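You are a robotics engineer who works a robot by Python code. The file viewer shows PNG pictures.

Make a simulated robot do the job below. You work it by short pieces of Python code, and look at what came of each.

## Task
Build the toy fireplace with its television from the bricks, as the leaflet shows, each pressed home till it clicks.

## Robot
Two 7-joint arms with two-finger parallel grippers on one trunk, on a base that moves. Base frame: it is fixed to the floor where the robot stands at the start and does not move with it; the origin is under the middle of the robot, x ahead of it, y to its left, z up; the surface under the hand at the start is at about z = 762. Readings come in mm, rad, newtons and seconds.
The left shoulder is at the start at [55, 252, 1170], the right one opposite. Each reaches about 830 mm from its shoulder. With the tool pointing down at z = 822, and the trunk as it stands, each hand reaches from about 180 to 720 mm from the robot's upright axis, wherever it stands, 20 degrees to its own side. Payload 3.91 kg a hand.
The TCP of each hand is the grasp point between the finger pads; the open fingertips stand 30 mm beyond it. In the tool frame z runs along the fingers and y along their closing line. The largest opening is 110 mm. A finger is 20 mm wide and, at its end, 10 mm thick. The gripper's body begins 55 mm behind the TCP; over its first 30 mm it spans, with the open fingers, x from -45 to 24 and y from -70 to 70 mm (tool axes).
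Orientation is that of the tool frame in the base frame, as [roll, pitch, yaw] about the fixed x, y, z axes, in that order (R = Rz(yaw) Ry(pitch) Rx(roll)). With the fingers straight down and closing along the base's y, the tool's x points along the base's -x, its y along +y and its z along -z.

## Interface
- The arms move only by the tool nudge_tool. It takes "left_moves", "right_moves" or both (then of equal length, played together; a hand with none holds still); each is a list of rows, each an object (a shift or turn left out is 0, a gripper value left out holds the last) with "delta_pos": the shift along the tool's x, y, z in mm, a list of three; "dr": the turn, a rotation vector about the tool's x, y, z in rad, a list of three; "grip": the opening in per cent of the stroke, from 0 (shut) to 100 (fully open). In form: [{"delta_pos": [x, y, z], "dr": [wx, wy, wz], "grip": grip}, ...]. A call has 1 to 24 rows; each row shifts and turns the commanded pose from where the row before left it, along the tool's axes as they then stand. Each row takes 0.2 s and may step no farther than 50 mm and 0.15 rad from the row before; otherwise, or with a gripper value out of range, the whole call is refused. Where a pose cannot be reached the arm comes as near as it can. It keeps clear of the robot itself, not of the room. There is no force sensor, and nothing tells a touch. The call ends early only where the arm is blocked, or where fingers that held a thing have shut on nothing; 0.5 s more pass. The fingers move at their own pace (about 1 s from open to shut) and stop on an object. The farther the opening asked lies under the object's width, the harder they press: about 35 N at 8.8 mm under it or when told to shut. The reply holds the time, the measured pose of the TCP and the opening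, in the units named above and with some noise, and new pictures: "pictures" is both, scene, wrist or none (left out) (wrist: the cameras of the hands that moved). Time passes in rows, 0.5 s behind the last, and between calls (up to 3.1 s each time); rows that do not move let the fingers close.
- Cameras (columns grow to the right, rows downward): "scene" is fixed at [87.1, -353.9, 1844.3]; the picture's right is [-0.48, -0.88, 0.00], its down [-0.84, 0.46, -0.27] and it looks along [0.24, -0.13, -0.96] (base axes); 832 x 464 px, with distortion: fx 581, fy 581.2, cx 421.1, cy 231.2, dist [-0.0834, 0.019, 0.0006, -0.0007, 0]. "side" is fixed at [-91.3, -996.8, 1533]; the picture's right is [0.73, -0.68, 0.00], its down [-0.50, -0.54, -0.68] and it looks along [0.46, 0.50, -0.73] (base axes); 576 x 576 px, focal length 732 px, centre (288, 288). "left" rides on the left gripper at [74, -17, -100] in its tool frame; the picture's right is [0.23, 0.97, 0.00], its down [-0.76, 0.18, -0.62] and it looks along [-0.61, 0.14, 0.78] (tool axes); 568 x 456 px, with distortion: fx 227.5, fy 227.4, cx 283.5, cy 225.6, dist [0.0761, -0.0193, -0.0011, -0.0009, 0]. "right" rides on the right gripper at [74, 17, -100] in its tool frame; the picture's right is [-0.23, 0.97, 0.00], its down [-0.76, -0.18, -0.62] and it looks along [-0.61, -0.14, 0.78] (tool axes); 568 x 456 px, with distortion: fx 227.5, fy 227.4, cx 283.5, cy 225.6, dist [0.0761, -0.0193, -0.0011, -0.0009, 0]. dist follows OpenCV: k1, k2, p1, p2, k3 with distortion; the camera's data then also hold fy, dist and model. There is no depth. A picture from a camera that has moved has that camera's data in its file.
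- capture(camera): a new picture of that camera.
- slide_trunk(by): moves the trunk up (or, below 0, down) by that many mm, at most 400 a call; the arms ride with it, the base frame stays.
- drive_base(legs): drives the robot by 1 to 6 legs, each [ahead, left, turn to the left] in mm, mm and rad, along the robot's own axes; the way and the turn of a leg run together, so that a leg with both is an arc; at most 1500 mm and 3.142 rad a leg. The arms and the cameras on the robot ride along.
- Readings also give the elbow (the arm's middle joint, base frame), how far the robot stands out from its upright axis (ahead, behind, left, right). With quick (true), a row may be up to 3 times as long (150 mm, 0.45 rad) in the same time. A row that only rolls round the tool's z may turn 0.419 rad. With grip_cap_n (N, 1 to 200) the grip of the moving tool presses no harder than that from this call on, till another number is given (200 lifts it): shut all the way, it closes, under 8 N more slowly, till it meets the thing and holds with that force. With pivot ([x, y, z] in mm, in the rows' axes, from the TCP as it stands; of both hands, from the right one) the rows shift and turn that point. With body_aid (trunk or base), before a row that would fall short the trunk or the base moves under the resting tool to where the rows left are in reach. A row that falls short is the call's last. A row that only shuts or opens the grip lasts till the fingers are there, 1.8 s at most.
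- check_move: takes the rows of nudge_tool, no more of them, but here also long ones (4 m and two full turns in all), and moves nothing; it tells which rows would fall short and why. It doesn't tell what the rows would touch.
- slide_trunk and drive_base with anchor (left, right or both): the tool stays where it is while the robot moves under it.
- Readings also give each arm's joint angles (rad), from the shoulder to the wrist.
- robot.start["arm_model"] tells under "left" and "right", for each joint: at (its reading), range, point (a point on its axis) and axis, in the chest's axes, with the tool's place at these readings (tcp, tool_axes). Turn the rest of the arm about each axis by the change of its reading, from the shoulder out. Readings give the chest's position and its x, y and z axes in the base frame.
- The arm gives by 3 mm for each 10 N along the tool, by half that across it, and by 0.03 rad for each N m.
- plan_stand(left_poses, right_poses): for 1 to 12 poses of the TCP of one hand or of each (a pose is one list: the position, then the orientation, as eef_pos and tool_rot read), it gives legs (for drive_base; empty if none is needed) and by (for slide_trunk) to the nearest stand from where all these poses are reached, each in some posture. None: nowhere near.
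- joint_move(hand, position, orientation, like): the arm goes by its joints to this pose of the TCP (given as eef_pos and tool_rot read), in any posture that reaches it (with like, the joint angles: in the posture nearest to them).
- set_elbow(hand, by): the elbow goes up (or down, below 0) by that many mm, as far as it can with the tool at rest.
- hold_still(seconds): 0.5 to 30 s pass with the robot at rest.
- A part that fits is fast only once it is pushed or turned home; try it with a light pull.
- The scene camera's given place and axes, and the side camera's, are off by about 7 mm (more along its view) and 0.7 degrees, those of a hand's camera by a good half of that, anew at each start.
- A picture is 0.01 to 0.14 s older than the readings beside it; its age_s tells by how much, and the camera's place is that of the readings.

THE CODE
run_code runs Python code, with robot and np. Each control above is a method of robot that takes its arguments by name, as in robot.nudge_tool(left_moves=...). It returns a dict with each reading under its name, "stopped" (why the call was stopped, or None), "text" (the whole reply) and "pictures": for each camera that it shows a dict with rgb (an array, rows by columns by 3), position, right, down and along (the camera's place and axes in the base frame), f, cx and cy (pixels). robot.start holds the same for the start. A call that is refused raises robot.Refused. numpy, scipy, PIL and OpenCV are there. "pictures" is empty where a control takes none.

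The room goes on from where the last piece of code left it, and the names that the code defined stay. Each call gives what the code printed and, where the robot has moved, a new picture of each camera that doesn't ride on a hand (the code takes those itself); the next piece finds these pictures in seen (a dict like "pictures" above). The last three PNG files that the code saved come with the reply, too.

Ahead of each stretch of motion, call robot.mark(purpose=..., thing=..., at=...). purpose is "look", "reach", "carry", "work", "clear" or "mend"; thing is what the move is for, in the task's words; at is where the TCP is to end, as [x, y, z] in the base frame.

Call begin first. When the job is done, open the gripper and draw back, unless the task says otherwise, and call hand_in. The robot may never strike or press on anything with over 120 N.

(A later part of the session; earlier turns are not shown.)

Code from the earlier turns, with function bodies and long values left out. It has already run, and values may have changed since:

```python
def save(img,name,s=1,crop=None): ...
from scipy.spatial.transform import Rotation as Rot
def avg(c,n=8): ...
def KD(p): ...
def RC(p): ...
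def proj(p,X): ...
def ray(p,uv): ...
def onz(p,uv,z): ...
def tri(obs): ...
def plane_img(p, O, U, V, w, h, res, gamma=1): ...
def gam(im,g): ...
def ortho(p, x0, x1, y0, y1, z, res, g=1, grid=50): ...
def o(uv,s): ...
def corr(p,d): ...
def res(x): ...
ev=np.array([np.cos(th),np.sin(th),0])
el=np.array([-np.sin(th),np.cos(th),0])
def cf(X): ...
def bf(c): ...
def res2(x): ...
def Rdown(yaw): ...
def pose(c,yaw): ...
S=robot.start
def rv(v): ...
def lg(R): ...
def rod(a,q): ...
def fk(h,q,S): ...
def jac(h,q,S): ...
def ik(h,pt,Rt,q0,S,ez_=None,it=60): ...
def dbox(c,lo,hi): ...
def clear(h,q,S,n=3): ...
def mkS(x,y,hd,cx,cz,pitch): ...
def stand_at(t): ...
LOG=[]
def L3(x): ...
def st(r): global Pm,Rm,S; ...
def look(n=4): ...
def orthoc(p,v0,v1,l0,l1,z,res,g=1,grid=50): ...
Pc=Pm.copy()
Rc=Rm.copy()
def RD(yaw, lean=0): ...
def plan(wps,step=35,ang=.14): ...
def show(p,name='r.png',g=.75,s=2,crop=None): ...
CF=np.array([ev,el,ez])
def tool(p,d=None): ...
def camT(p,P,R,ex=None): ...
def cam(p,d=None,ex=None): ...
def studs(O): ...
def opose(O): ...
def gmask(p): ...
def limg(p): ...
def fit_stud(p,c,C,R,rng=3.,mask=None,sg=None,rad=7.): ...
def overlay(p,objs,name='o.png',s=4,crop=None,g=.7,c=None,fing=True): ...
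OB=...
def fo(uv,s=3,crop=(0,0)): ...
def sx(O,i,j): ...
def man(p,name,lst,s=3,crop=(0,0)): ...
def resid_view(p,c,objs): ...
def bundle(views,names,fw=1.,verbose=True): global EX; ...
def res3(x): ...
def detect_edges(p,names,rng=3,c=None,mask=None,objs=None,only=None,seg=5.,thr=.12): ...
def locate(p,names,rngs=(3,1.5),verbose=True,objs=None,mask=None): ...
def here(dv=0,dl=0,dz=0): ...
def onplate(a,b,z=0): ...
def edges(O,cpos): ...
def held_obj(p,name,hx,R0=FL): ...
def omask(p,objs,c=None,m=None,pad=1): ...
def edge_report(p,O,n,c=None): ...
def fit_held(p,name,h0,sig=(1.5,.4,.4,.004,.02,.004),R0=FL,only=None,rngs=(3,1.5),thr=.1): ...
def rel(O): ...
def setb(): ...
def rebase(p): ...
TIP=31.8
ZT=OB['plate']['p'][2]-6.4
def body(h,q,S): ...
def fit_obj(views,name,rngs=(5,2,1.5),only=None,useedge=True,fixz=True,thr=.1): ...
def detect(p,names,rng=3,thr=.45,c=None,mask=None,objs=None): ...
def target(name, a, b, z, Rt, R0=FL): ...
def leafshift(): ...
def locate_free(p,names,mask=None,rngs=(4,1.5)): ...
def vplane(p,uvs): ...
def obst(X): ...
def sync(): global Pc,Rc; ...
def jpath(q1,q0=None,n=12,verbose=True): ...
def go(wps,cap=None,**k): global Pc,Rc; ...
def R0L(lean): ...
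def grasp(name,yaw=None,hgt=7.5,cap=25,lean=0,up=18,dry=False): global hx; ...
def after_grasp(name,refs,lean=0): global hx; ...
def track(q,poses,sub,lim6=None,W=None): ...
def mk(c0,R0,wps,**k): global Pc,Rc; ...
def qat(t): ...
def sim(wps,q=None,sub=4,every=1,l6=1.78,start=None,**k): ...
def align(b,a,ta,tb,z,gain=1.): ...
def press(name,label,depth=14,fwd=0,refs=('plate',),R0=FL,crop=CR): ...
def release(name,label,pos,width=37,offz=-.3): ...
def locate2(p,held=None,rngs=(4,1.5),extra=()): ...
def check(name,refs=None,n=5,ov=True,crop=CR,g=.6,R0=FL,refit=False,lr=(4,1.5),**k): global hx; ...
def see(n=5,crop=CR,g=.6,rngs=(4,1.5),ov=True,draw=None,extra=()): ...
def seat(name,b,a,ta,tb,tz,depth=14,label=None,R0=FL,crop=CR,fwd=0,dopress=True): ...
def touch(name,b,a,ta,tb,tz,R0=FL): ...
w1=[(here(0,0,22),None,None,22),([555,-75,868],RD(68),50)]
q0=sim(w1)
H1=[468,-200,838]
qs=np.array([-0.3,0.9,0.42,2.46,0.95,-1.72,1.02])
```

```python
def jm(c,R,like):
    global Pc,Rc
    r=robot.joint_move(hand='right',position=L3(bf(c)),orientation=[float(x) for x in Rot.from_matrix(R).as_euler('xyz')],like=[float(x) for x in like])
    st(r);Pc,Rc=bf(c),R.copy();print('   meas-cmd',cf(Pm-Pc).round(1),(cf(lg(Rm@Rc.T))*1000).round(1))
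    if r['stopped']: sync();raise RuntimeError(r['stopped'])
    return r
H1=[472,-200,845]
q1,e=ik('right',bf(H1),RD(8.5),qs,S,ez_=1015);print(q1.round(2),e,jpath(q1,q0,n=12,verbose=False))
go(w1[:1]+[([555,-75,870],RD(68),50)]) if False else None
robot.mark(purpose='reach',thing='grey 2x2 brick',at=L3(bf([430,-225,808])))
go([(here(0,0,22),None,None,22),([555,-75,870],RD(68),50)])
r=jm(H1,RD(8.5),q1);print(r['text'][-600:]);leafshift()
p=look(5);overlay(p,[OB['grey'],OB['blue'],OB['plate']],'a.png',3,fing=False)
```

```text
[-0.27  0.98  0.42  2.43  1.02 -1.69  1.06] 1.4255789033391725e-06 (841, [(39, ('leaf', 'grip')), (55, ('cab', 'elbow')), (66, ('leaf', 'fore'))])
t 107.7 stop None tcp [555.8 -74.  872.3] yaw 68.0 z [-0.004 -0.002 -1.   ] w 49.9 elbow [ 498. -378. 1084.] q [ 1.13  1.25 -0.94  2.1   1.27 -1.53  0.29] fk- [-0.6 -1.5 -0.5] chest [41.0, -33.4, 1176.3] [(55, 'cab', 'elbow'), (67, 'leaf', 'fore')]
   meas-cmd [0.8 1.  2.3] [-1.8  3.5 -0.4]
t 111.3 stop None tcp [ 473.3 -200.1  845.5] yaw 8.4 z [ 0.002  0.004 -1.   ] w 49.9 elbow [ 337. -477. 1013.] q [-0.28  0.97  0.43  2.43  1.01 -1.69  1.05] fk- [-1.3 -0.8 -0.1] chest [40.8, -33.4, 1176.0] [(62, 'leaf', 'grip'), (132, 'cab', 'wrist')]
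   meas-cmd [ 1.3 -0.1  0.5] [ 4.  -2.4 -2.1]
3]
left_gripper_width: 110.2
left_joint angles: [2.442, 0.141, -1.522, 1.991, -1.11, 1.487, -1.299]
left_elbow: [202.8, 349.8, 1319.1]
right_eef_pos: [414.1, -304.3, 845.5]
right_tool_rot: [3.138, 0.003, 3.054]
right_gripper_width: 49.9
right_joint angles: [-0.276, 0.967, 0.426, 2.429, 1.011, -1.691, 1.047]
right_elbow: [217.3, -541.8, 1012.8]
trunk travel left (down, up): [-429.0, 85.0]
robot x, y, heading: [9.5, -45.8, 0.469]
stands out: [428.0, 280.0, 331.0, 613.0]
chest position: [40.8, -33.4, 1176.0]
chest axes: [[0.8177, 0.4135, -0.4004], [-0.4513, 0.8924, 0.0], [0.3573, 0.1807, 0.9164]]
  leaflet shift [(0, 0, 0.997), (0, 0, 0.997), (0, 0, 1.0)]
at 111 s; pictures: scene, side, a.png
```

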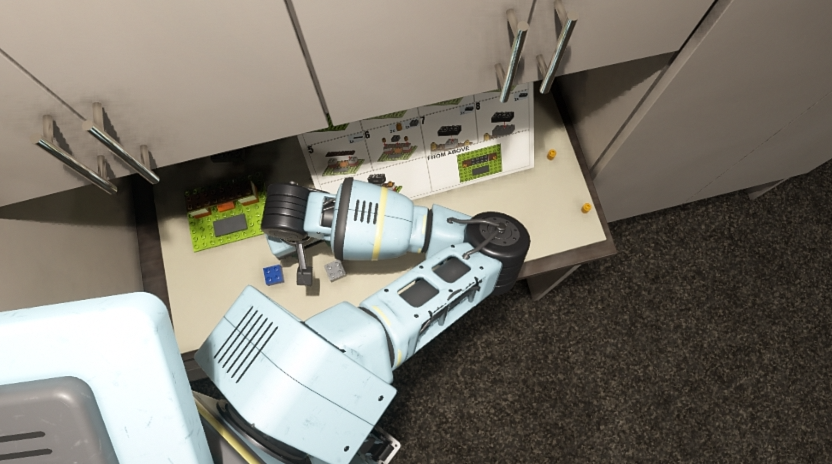

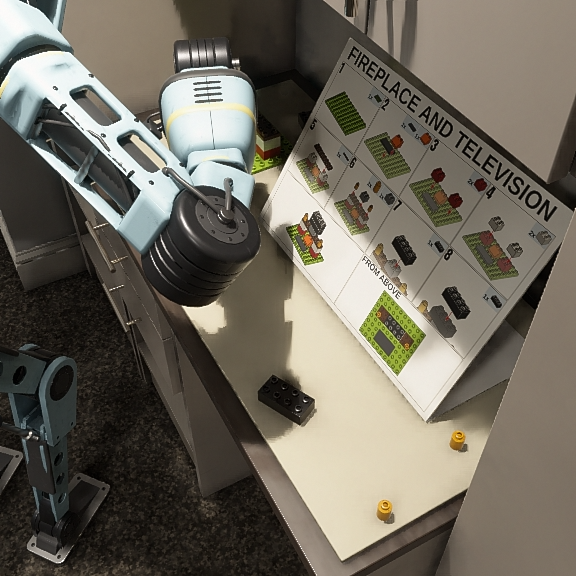

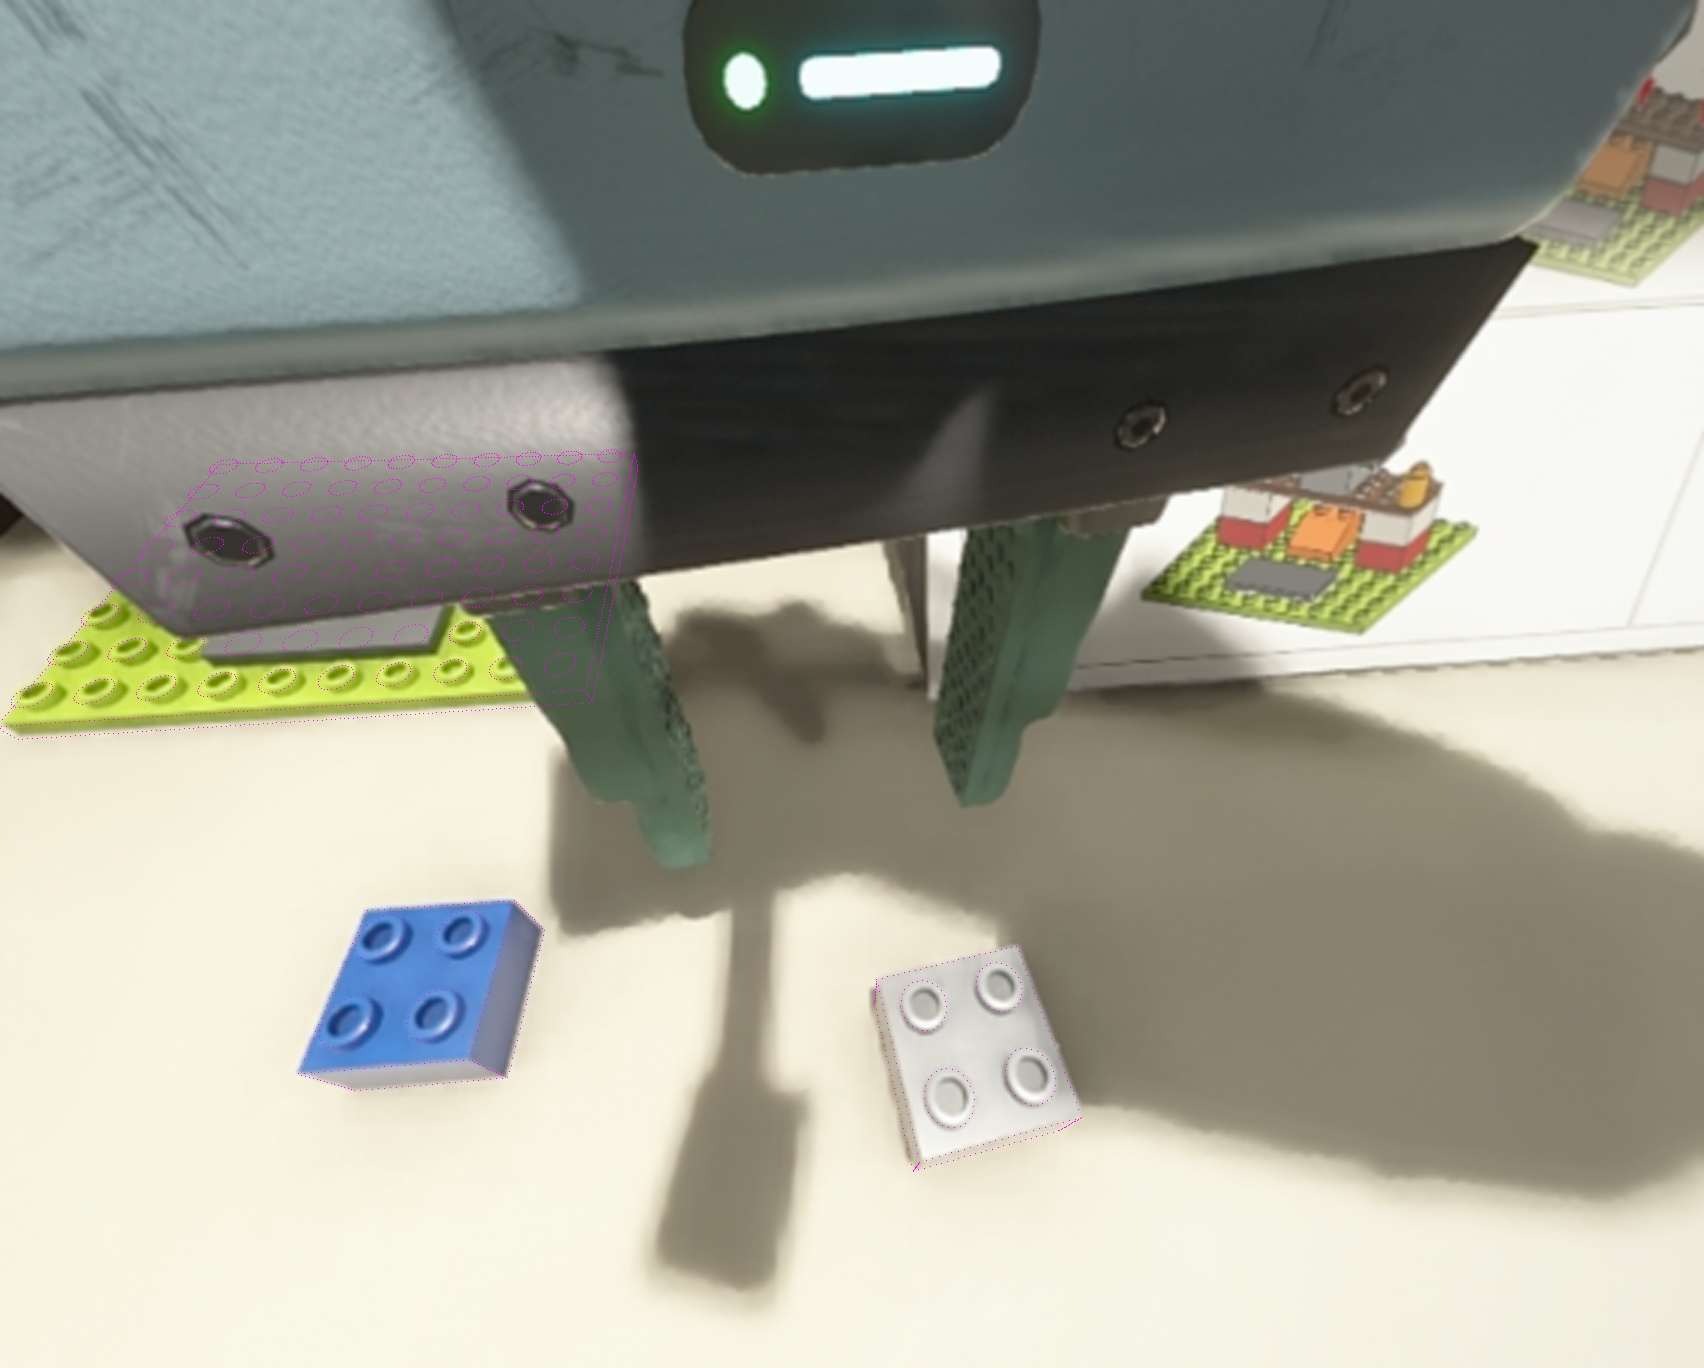

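```python
locate(p,['grey','blue']);OFF=tool(p)[0]-cf(Pc);print(OFF)
w=grasp('grey',hgt=7.5,dry=True);t=w[1][0]
wg=[(t+[20,3,20],w[0][1],None,20),(t+[6,.9,6],None,None,20),(t,None,None,9),(t,None),(t,None,0)]
sim(wg);print(robot.check_move(right_moves=plan(wg)[0])['text'][-500:])
```

```text
located tcp [ 473.27 -199.94  844.89] yaw 8.29 z [ 0.003  0.004 -1.   ] d [-0.06  0.14 -0.61] [-0.4 -0.4 -1.6] n {'grey': 4, 'blue': 4} rms 0.43 true-cmd [ 1.27  0.06 -0.11] [ 3.6 -2.9 -3.7]
[ 1.272  0.064 -0.108]
[ 460. -211.  837.] el [ 317. -484. 1011.] [-0.34  0.93  0.45  2.45  0.97 -1.67  1.02] 0.0 [(67, 'leaf', 'grip'), (141, 'cab', 'wrist')]
[ 449. -222.  828.] el [ 296. -490. 1012.] [-0.41  0.88  0.48  2.46  0.94 -1.65  0.98] 0.0 [(73, 'leaf', 'grip'), (151, 'cab', 'wrist')]
[ 435. -224.  814.] el [ 282. -492. 1010.] [-0.45  0.85  0.44  2.47  0.87 -1.61  0.98] 0.0 [(78, 'leaf', 'grip'), (167, 'cab', 'wrist')]
[ 429. -225.  808.] el [ 276. -493. 1009.] [-0.46  0.83  0.42  2.48  0.85 -1.6   0.98] 0.0 [(81, 'leaf', 'grip'), (174, 'cab', 'wrist')]
[ 429. -225.  808.] el [ 276. -493. 1009.] [-0.46  0.83  0.42  2.48  0.85 -1.6   0.98] 0.0 [(81, 'leaf', 'grip'), (174, 'cab', 'wrist')]
[ 429. -225.  808.] el [ 276. -493. 1009.] [-0.46  0.83  0.42  2.48  0.85 -1.6   0.98] 0.0 [(81, 'leaf', 'grip'), (174, 'cab', 'wrist')]
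rows 6 max elbow 1012 [(67, ('leaf', 'grip')), (141, ('cab', 'wrist')), (181, ('hd2', 'elbow')), (186, ('hd1', 'wrist'))]
every row is in reach
at 111 s; pictures: scene, side
```

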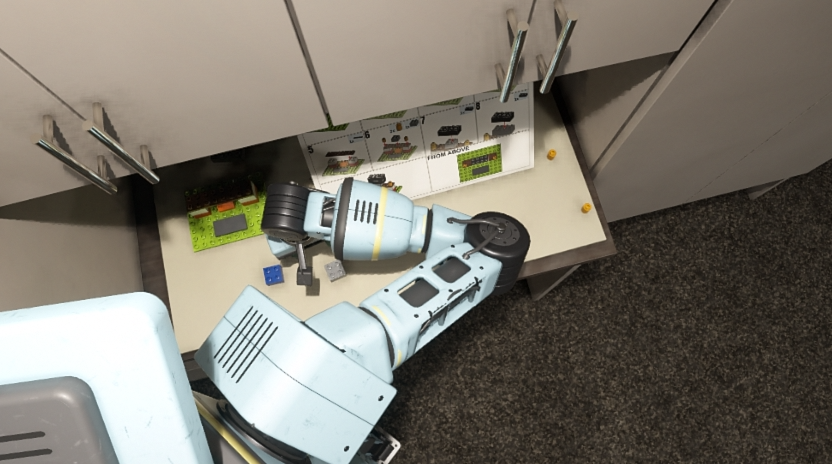

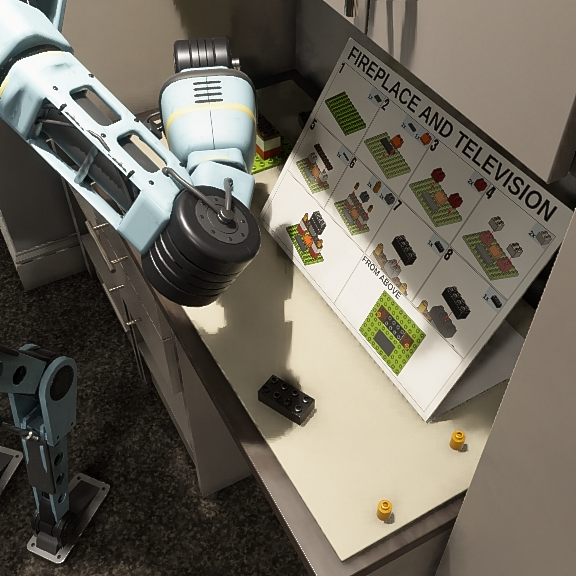

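```python
robot.mark(purpose='reach',thing='grey 2x2 brick',at=L3(bf(t)))
go(wg,cap=25);hx=np.r_[0,0,TIP+7.5-19.2,0,0,0]
after_grasp('grey',['blue'])
```

```text
t 113.8 stop None tcp [ 430.1 -226.3  807.5] yaw 8.5 z [ 0.001  0.001 -1.   ] w 30.5 elbow [ 275. -490. 1011.] q [-0.47  0.83  0.43  2.48  0.84 -1.6   0.97] fk- [-1.3 -0.2  0.8] chest [41.0, -33.4, 1176.0] [(81, 'leaf', 'grip'), (174, 'cab', 'wrist')]
   meas-cmd [ 1.2 -1.3 -0.7] [ 0.7 -0.9  1.5]
  located tcp [ 430.75 -226.12  808.33] yaw 8.42 z [ 0.001  0.002 -1.   ] d [0.61 0.18 0.83] [ 1.2  0.1 -1.2] n {'blue': 4} rms 0.64 true-cmd [ 1.8  -1.11  0.16] [ 1.9 -0.8  0.3]
  expect [ 0.37  0.1  20.37] tip height 7.76
  held [ 0.51  0.   20.55] [0.1 3.9 1. ] sd [0.16 0.08 0.29] [3.6 3.9 3.3] studs [[-0.0, 0.1], [0.1, -0.0], [-0.0, -0.2], [-0.2, -0.0]]
  edges {'t1': [0.0, -0.2, -0.3, -0.2, -0.1], 'v1': [0.6, 0.3, -0.1], 'b1': [0.0, 0.0, -0.1, 0.0, 0.0], 'v2': [-0.0, -0.1, -0.1], 't3': [-0.3, -0.0, -0.8]}
at 114 s; pictures: scene, side, a.png
```

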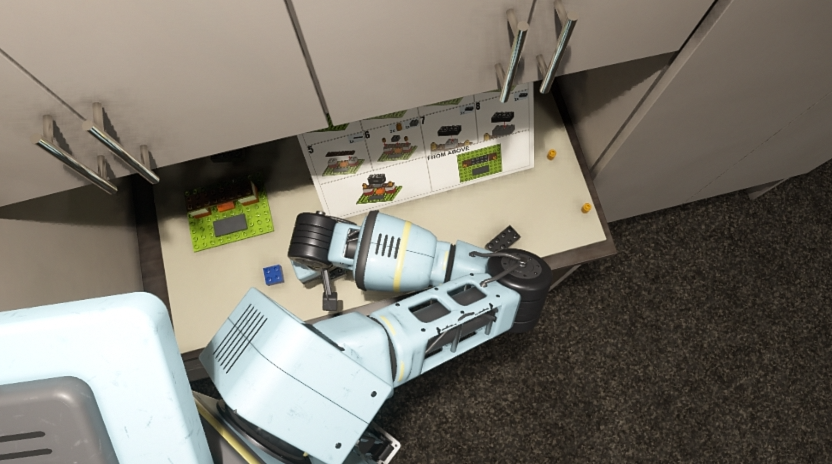

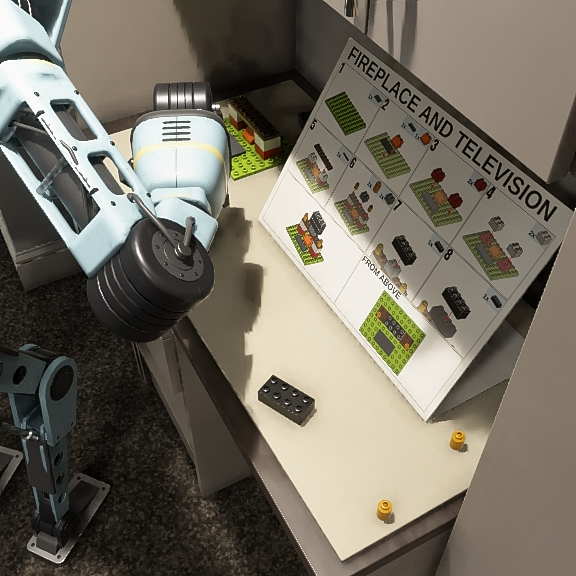

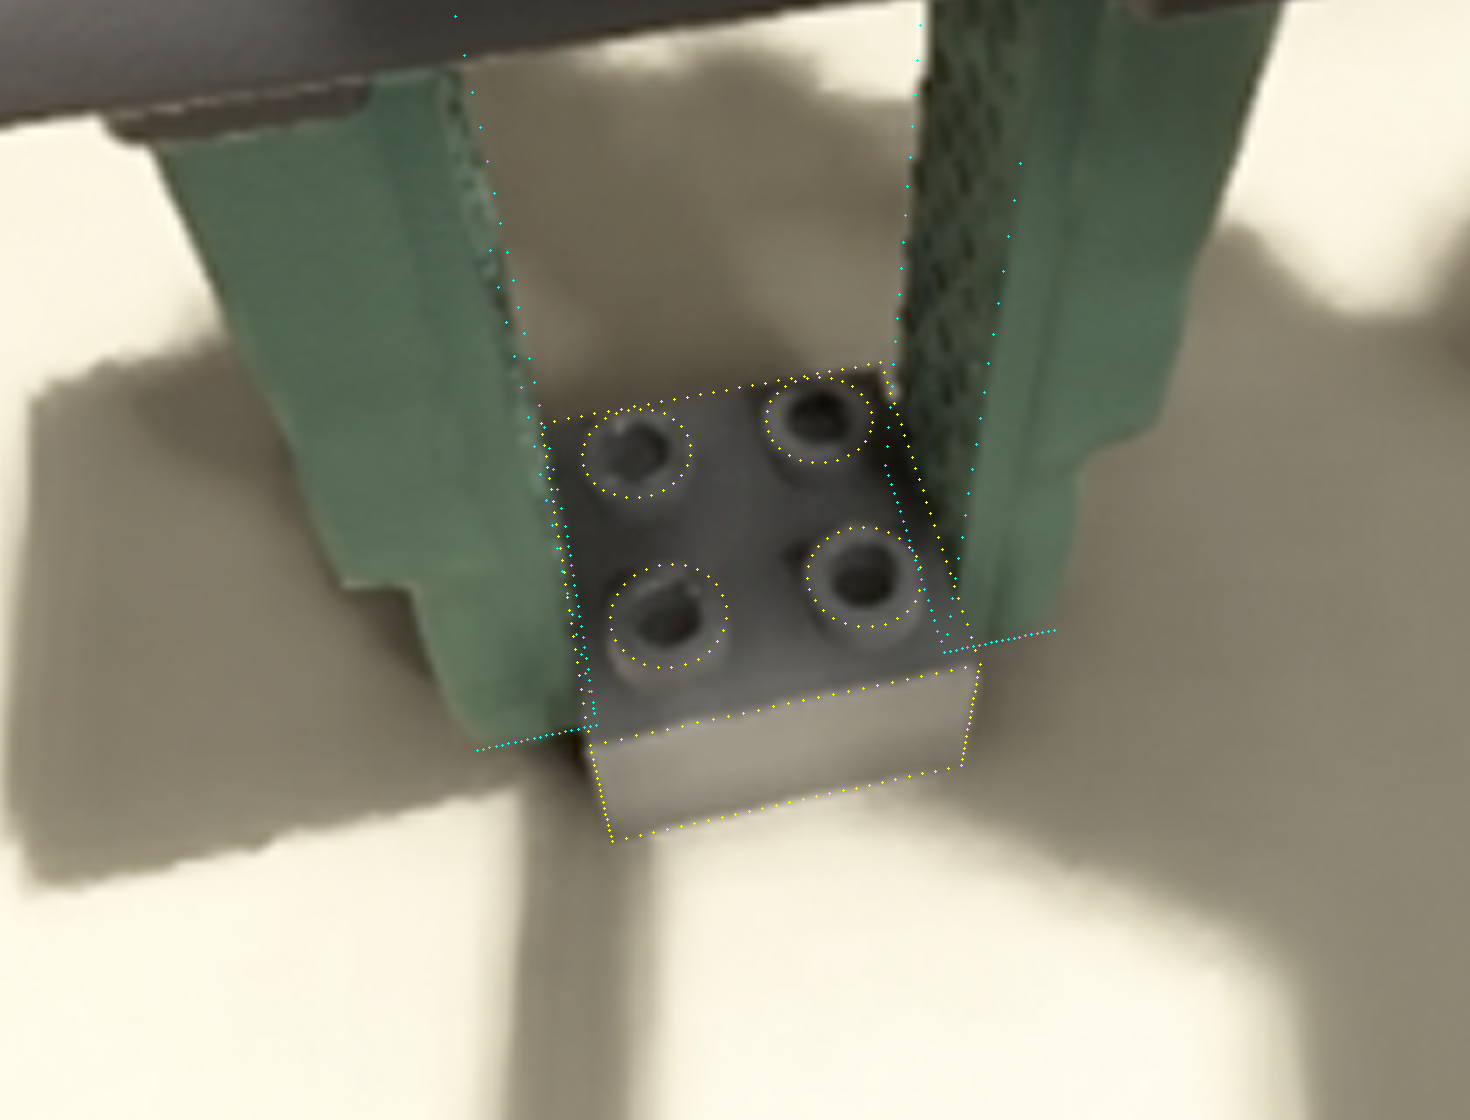

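```python
OFF=np.array([1.7,-.6,.8]);Rt=RD(0);t=target('grey',16,0,44.8+8,Rt);print(t)
w=[(here(12,4,16),None),([475,-180,850],RD(7)),([568,-82,876],RD(2)),(t+[-10,-3,10],Rt),(t,None,None,8),(t,None),(t,None)]
sim(w,every=0)
robot.mark(purpose='carry',thing='grey 2x2 brick (TV stand)',at=L3(bf(t+[0,0,-8])))
go(w,cap=200);b,a=check('grey',refit=True,lr=(6,2,1.5),crop=(130,150,430,400));leafshift()
```

```text
[617.005 -46.847 866.902]
rows 13 max elbow 1016 [(20, ('leaf', 'fore')), (33, ('leaf', 'grip')), (101, ('cab', 'wrist')), (113, ('lwall', 'grip'))]
t 116.5 stop None tcp [616.7 -47.3 867.3] yaw -0.0 z [-0.003  0.001 -1.   ] w 30.6 elbow [ 491. -325. 1014.] q [ 0.97  0.99 -0.57  1.84  1.11 -1.76  1.24] fk- [ 0.2 -0.8  0.2] chest [40.9, -33.3, 1176.0] [(20, 'leaf', 'fore'), (110, 'cab', 'wrist')]
   meas-cmd [-0.3 -0.4  0.4] [ 0.6  3.  -0.8]
  located tcp [617.01 -46.92 867.34] yaw -0.26 z [-0.005  0.001 -1.   ] d [0.27 0.37 0.04] [ 0.1  2.3 -3.8] n {'plate': 28, 'brown': 7} rms 0.63 true-cmd [ 0.01 -0.08  0.44] [ 0.7  5.3 -4.6]
  held [ 0.65  0.08 20.58] [-0.   4.4  1.9] sd [0.1  0.08 0.17] [2.  2.7 2.7] studs [[-0.3, 0.0], [0.2, -0.2], [-0.4, -0.7], [-0.5, -0.2]]
  edges {'t1': [-0.1, -0.2, -0.2, -0.3, -0.3], 'v1': [0.4, 0.4, 0.3], 'b1': [0.0, -0.1, -0.1, -0.2, -0.2], 'v2': [-0.2, -0.3, -0.3], 't3': [-0.3, -0.2, -0.1, 0.1, -0.1]}
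  bottom centre on plate [13.94  0.64 52.41] rot deg [ 0.04  0.56 -0.38]
  leaflet shift [(0, 0, 0.995), (0, 0, 0.997), (0, 0, 0.998)]
at 117 s; pictures: scene, side, a.png
```

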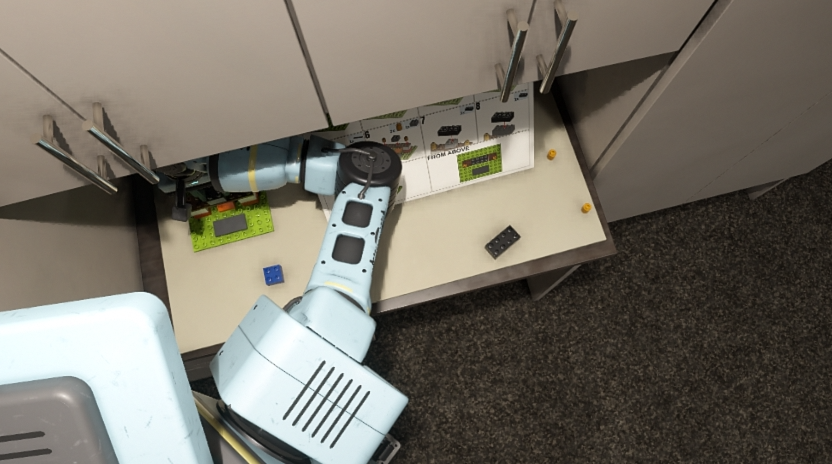

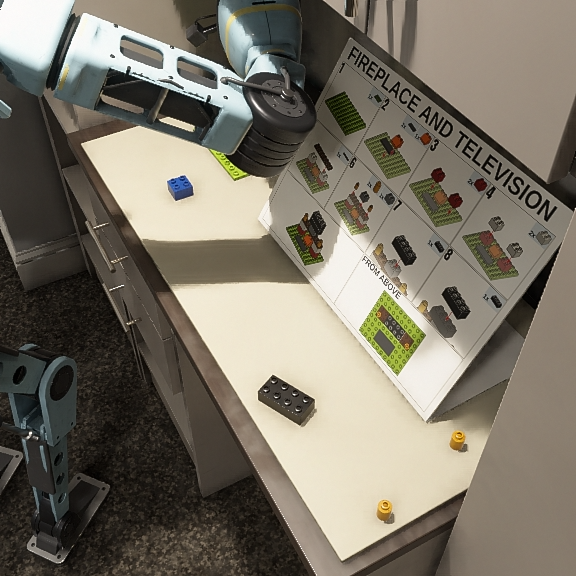

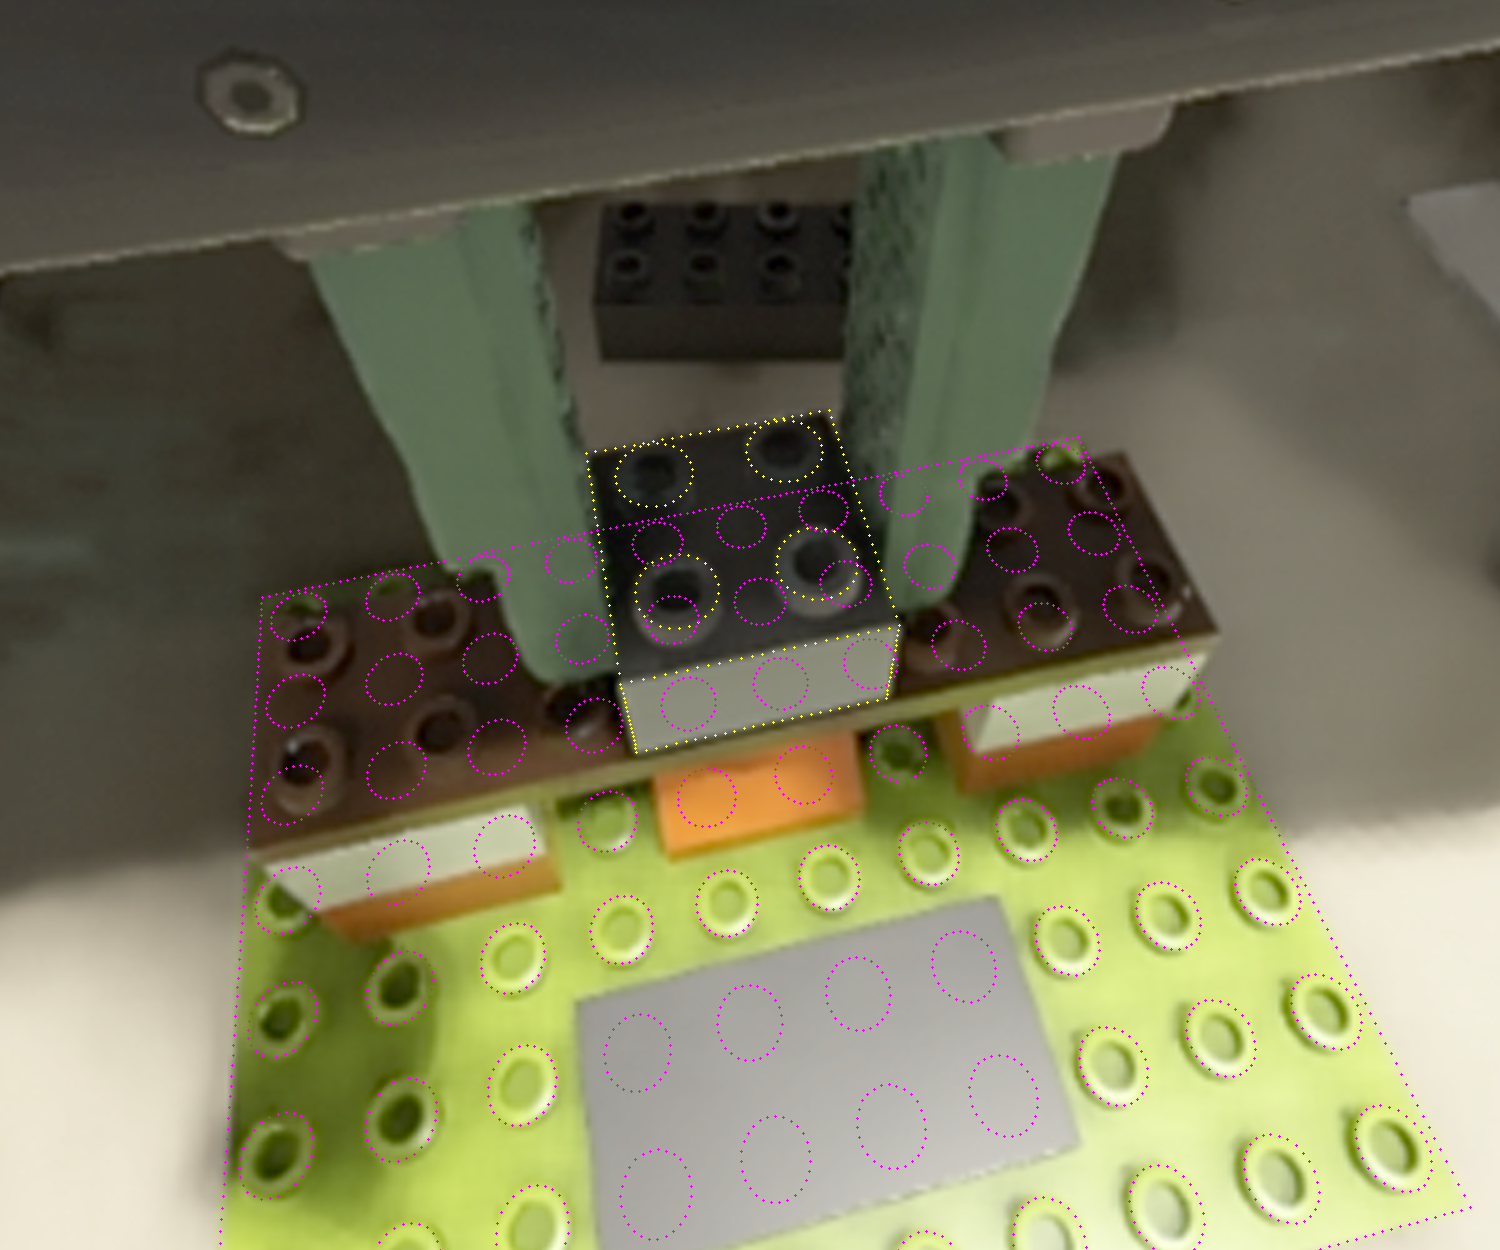

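```python
go([align(b,a,16,0,44.8+5.8,.95)]);b,a=check('grey',ov=False)
if max(abs(b[0]-16),abs(b[1]))<1.2: b,a=touch('grey',b,a,16,0,44.8)
```

```text
t 117.0 stop None tcp [618.9 -48.  865. ] yaw 0.2 z [-0.004 -0.001 -1.   ] w 30.6 elbow [ 491. -325. 1014.] q [ 0.96  0.99 -0.57  1.83  1.11 -1.75  1.23] fk- [ 0.1 -1.4  0.4] chest [41.0, -33.4, 1176.0] [(18, 'leaf', 'fore'), (112, 'cab', 'wrist')]
   meas-cmd [-0.1 -0.6 -0.1] [-0.6  4.  -0.7]
  located tcp [618.73 -47.35 865.73] yaw -0.32 z [-0.006 -0.001 -1.   ] d [-0.13  0.67  0.73] [-0.1  2.5 -8.8] n {'plate': 26, 'brown': 5} rms 0.66 true-cmd [-0.23  0.11  0.63] [-0.7  6.5 -9.5]
  bottom centre on plate [15.61  0.16 50.79] rot deg [-0.04  0.62 -0.43]
t 117.7 stop None tcp [618.9 -48.9 863.8] yaw 0.2 z [-0.002  0.002 -1.   ] w 30.6 elbow [ 494. -324. 1012.] q [ 0.96  0.98 -0.57  1.83  1.11 -1.74  1.23] fk- [-0.3  0.5 -0.3] chest [40.7, -33.4, 1176.1] [(18, 'leaf', 'fore'), (113, 'cab', 'upper')]
   meas-cmd [-0.4 -1.4  2.2] [1.6 2.  0.3]
  located tcp [618.93 -47.61 863.48] yaw 0.13 z [-0.004  0.    -1.   ] d [ 0.05  1.33 -0.32] [-1.2  1.7 -2. ] n {'plate': 28, 'brown': 7} rms 0.65 true-cmd [-0.34 -0.03  1.88] [ 0.4  3.7 -1.7]
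  bottom centre on plate [15.92 -0.07 48.54] rot deg [0.03 0.46 0.01]
at 118 s; pictures: scene, side
```

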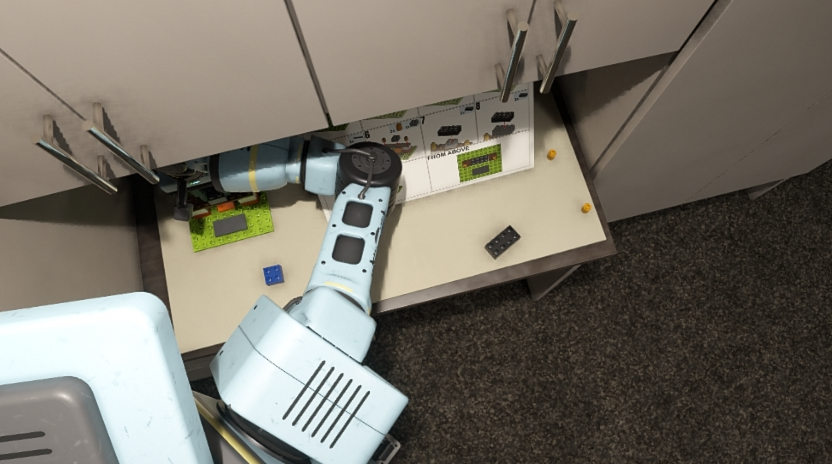

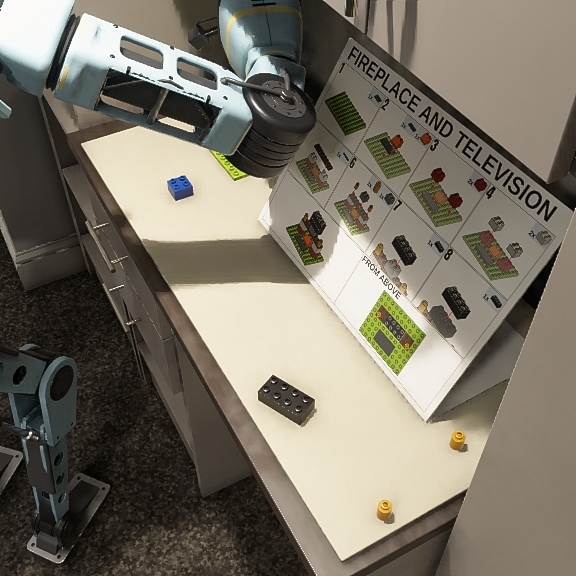

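```python
b,a=press('grey','grey 2x2 brick (TV stand)',14,crop=(130,150,430,400))
```

```text
t 118.6 stop None tcp [619.4 -48.4 858.9] yaw 0.2 z [ 0.001  0.002 -1.   ] w 30.6 elbow [ 492. -326. 1012.] q [ 0.96  0.98 -0.57  1.81  1.1  -1.74  1.22] fk- [-0.9  0.4  0.7] chest [38.4, -32.2, 1176.6] [(18, 'leaf', 'fore'), (114, 'cab', 'upper')]
   meas-cmd [ 0.1 -0.8 11.3] [ 1.6 -1.   0.3]
  located tcp [618.89 -47.53 859.74] yaw 0.05 z [-0.002  0.001 -1.   ] d [-0.48  0.88  0.84] [-1.1  2.6 -3.4] n {'plate': 27, 'brown': 7} rms 0.73 true-cmd [-0.38  0.05 12.14] [ 0.5  1.6 -3.1]
  bottom centre on plate [15.96  0.01 44.8 ] rot deg [ 0.03  0.34 -0.06]
  held [ 0.71  0.11 20.4 ] [1.5 7.8 2.3] sd [0.19 0.08 0.36] [6.5 5.9 2.8] studs [[-0.1, 0.1], [0.2, -0.3], [-0.2, -0.2], [-0.5, -0.1]]
  edges {'t1': [0.1, -0.1, -0.1, -0.2, -0.2], 'v1': [0.4, 0.3, 0.1], 'b1': [-0.0, -0.0, -0.2, -0.1, -0.2], 'v2': [-0.1, -0.2, -0.2], 't3': [-0.2, -0.2, -0.2, 0.3, -0.2]}
  bottom centre on plate [15.85  0.02 44.98] rot deg [-0.06  0.53 -0.09]
at 119 s; pictures: scene, side, a.png
```

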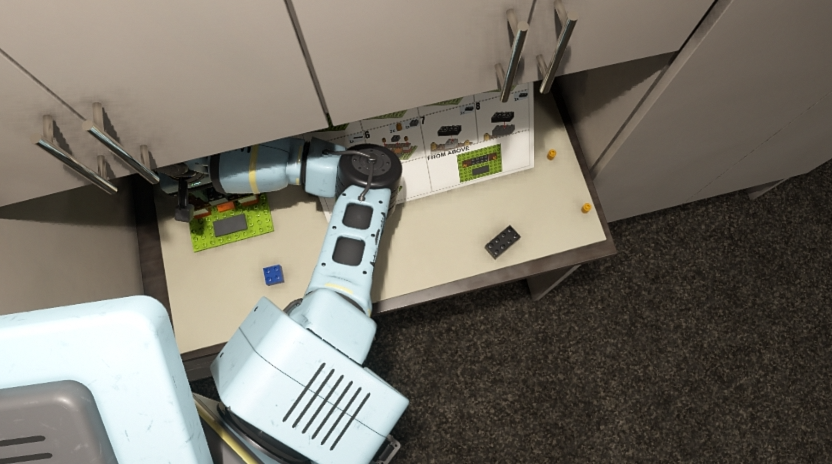

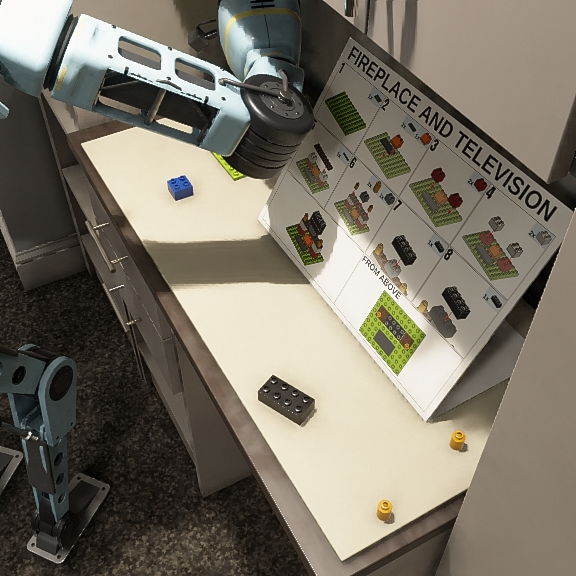

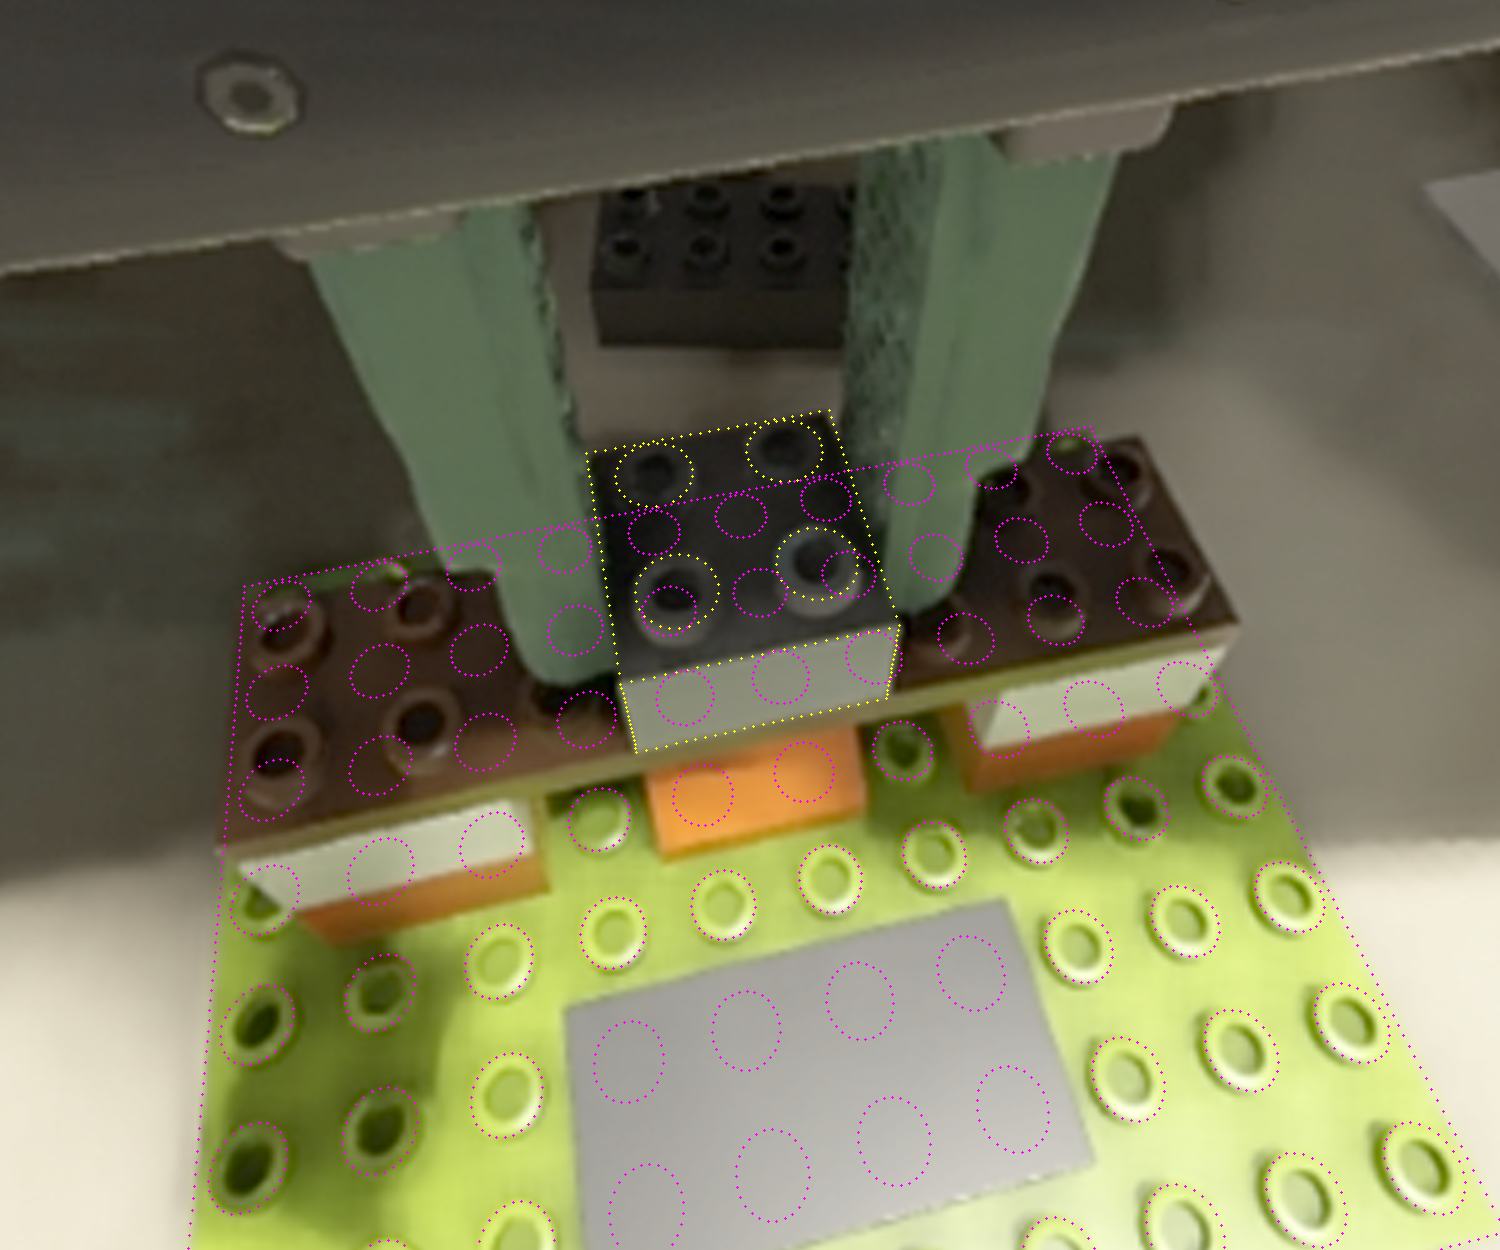

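```python
p=release('grey','grey 2x2 brick (TV stand)',(16,0,64.0),width=42,offz=.5)
overlay(p,[dict(OB['grey'],col=(255,255,0))],'a.png',5,(130,150,430,400),g=.6,fing=False)
# candidate grasps for the yellows
qr=np.array([-0.7,0.8,0.5,1.9,0.9,-1.4,0.5])
for nm in('y2','y1'):
    res=[]
    for yaw in range(-90,61,15):
        for lean in (0,10,20):
            Rt=RD(yaw,lean);t=np.r_[OB[nm]['p'][:2],ZT+8]-TIP*(CF@Rt)[:,2]
            for E_ in (980,1030):
                qs_=qr.copy();qs_[6]=.3-yaw/57.3
                q,e=ik('right',bf(t),Rt,qs_,S,ez_=E_);cl=clear('right',q,S,3)
                if e<1: res.append((cl[0][0],yaw,lean,E_,q.round(2).tolist(),cl))
    res.sort(key=lambda x:-x[0]);print(nm)
    for x in [r_ for r_ in res if r_[2]==0][:8]+[r_ for r_ in res if r_[2]>0][:5]: print(x)
```

```text
t 119.6 stop None tcp [621.6 -48.5 859.5] yaw 0.2 z [ 0.001 -0.001 -1.   ] w 42.4 elbow [ 488. -328. 1014.] q [ 0.96  0.98 -0.57  1.82  1.1  -1.74  1.22] fk- [-2.5 -1.7 -2.4] chest [40.3, -33.7, 1174.4] [(16, 'leaf', 'fore'), (116, 'cab', 'upper')]
   meas-cmd [ 2.4 -0.9  0.6] [-0.6 -1.   0.3]
  located tcp [620.   -48.03 858.82] yaw 0.02 z [-0.    -0.001 -1.   ] d [-1.65  0.46 -0.68] [-0.1  1.1 -3.9] n {'plate': 28, 'brown': 6, 'grey': 4} rms 0.73 true-cmd [ 0.73 -0.45 -0.12] [-0.7  0.1 -3.6]
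y2
(19, -60, 0, 980, [-0.33, 0.61, 1.65, 1.08, 0.71, -1.71, 0.21], [(19, 'rcab', 'wrist'), (75, 'leaf', 'grip'), (176, 'cab', 'wrist')])
(19, -60, 0, 1030, [-0.61, 0.62, 1.41, 1.08, 1.1, -1.51, 0.36], [(19, 'rcab', 'wrist'), (75, 'leaf', 'grip'), (176, 'cab', 'wrist')])
(19, -45, 0, 980, [-0.33, 0.61, 1.65, 1.08, 0.71, -1.71, -0.05], [(19, 'rcab', 'wrist'), (67, 'leaf', 'grip'), (176, 'cab', 'wrist')])
(19, -45, 0, 1030, [-0.61, 0.62, 1.41, 1.08, 1.1, -1.51, 0.1], [(19, 'rcab', 'wrist'), (67, 'leaf', 'grip'), (176, 'cab', 'wrist')])
(19, -30, 0, 980, [-0.33, 0.61, 1.65, 1.08, 0.71, -1.71, -0.32], [(19, 'rcab', 'wrist'), (73, 'leaf', 'grip'), (176, 'cab', 'wrist')])
(19, -30, 0, 1030, [-0.61, 0.62, 1.41, 1.08, 1.1, -1.51, -0.16], [(19, 'rcab', 'wrist'), (73, 'leaf', 'grip'), (176, 'cab', 'wrist')])
(19, -15, 0, 980, [-0.33, 0.61, 1.65, 1.08, 0.71, -1.71, -0.58], [(19, 'rcab', 'wrist'), (84, 'leaf', 'grip'), (176, 'cab', 'wrist')])
(19, -15, 0, 1030, [-0.61, 0.62, 1.41, 1.08, 1.1, -1.51, -0.43], [(19, 'rcab', 'wrist'), (84, 'leaf', 'grip'), (176, 'cab', 'wrist')])
(59, -45, 20, 980, [-0.5, 0.35, 1.49, 1.45, 0.89, -1.3, 0.15], [(59, 'rcab', 'grip'), (92, 'leaf', 'grip'), (207, 'cab', 'wrist')])
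(59, -45, 20, 1030, [-0.71, 0.38, 1.33, 1.45, 1.07, -1.13, 0.27], [(59, 'rcab', 'grip'), (92, 'leaf', 'grip'), (207, 'cab', 'wrist')])
(59, -30, 20, 980, [-0.5, 0.35, 1.53, 1.39, 0.99, -1.3, -0.19], [(59, 'rcab', 'grip'), (102, 'leaf', 'grip'), (212, 'cab', 'wrist')])
(59, -30, 20, 1030, [-0.71, 0.38, 1.35, 1.39, 1.19, -1.12, -0.09], [(59, 'rcab', 'grip'), (102, 'leaf', 'grip'), (212, 'cab', 'wrist')])
(55, -15, 20, 980, [-0.48, 0.38, 1.58, 1.31, 1.07, -1.35, -0.54], [(55, 'rcab', 'grip'), (116, 'leaf', 'grip'), (216, 'cab', 'wrist')])
y1
(15, -90, 0, 980, [0.26, 0.88, 1.76, 0.83, 0.0, -1.73, 0.58], [(15, 'leaf', 'grip'), (18, 'rcab', 'wrist'), (169, 'cab', 'wrist')])
(15, -90, 0, 1030, [-0.37, 0.9, 1.28, 0.83, 0.99, -1.52, 0.95], [(15, 'leaf', 'grip'), (18, 'rcab', 'wrist'), (155, 'cab', 'fore')])
(4, 45, 0, 980, [0.26, 0.88, 1.76, 0.83, 0.0, -1.73, -1.78], [(4, 'rcab', 'cam'), (7, 'leaf', 'grip'), (169, 'cab', 'wrist')])
(3, 45, 0, 1030, [-0.37, 0.9, 1.28, 0.83, 0.99, -1.52, -1.4], [(3, 'rcab', 'cam'), (7, 'leaf', 'grip'), (155, 'cab', 'fore')])
(-1, -75, 0, 980, [0.26, 0.88, 1.76, 0.83, 0.0, -1.73, 0.32], [(-1, 'leaf', 'grip'), (8, 'rcab', 'grip'), (169, 'cab', 'wrist')])
(-1, -75, 0, 1030, [-0.37, 0.9, 1.28, 0.83, 0.99, -1.52, 0.69], [(-1, 'leaf', 'grip'), (8, 'rcab', 'grip'), (155, 'cab', 'fore')])
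(-2, 30, 0, 980, [0.26, 0.88, 1.76, 0.83, 0.0, -1.73, -1.52], [(-2, 'rcab', 'grip'), (9, 'leaf', 'grip'), (169, 'cab', 'wrist')])
(-2, 30, 0, 1030, [-0.37, 0.9, 1.28, 0.83, 0.99, -1.52, -1.14], [(-2, 'rcab', 'grip'), (9, 'leaf', 'grip'), (155, 'cab', 'fore')])
(0, -45, 10, 980, [-0.24, 0.72, 1.42, 1.12, 0.72, -1.52, 0.18], [(0, 'rcab', 'grip'), (5, 'leaf', 'grip'), (172, 'cab', 'wrist')])
(0, -45, 10, 1030, [-0.53, 0.77, 1.24, 1.12, 1.06, -1.33, 0.33], [(0, 'rcab', 'grip'), (5, 'leaf', 'grip'), (162, 'cab', 'fore')])
(0, -15, 20, 980, [-0.35, 0.61, 1.43, 1.2, 0.96, -1.32, -0.35], [(0, 'rcab', 'grip'), (7, 'leaf', 'grip'), (182, 'cab', 'wrist')])
(0, -15, 20, 1030, [-0.61, 0.66, 1.26, 1.2, 1.24, -1.12, -0.25], [(0, 'rcab', 'grip'), (7, 'leaf', 'grip'), (182, 'cab', 'wrist')])
(0, 0, 10, 980, [-0.17, 0.75, 1.53, 0.99, 0.73, -1.57, -0.74], [(0, 'rcab', 'grip'), (6, 'leaf', 'grip'), (172, 'cab', 'wrist')])
at 120 s; pictures: scene, side, a.png
```

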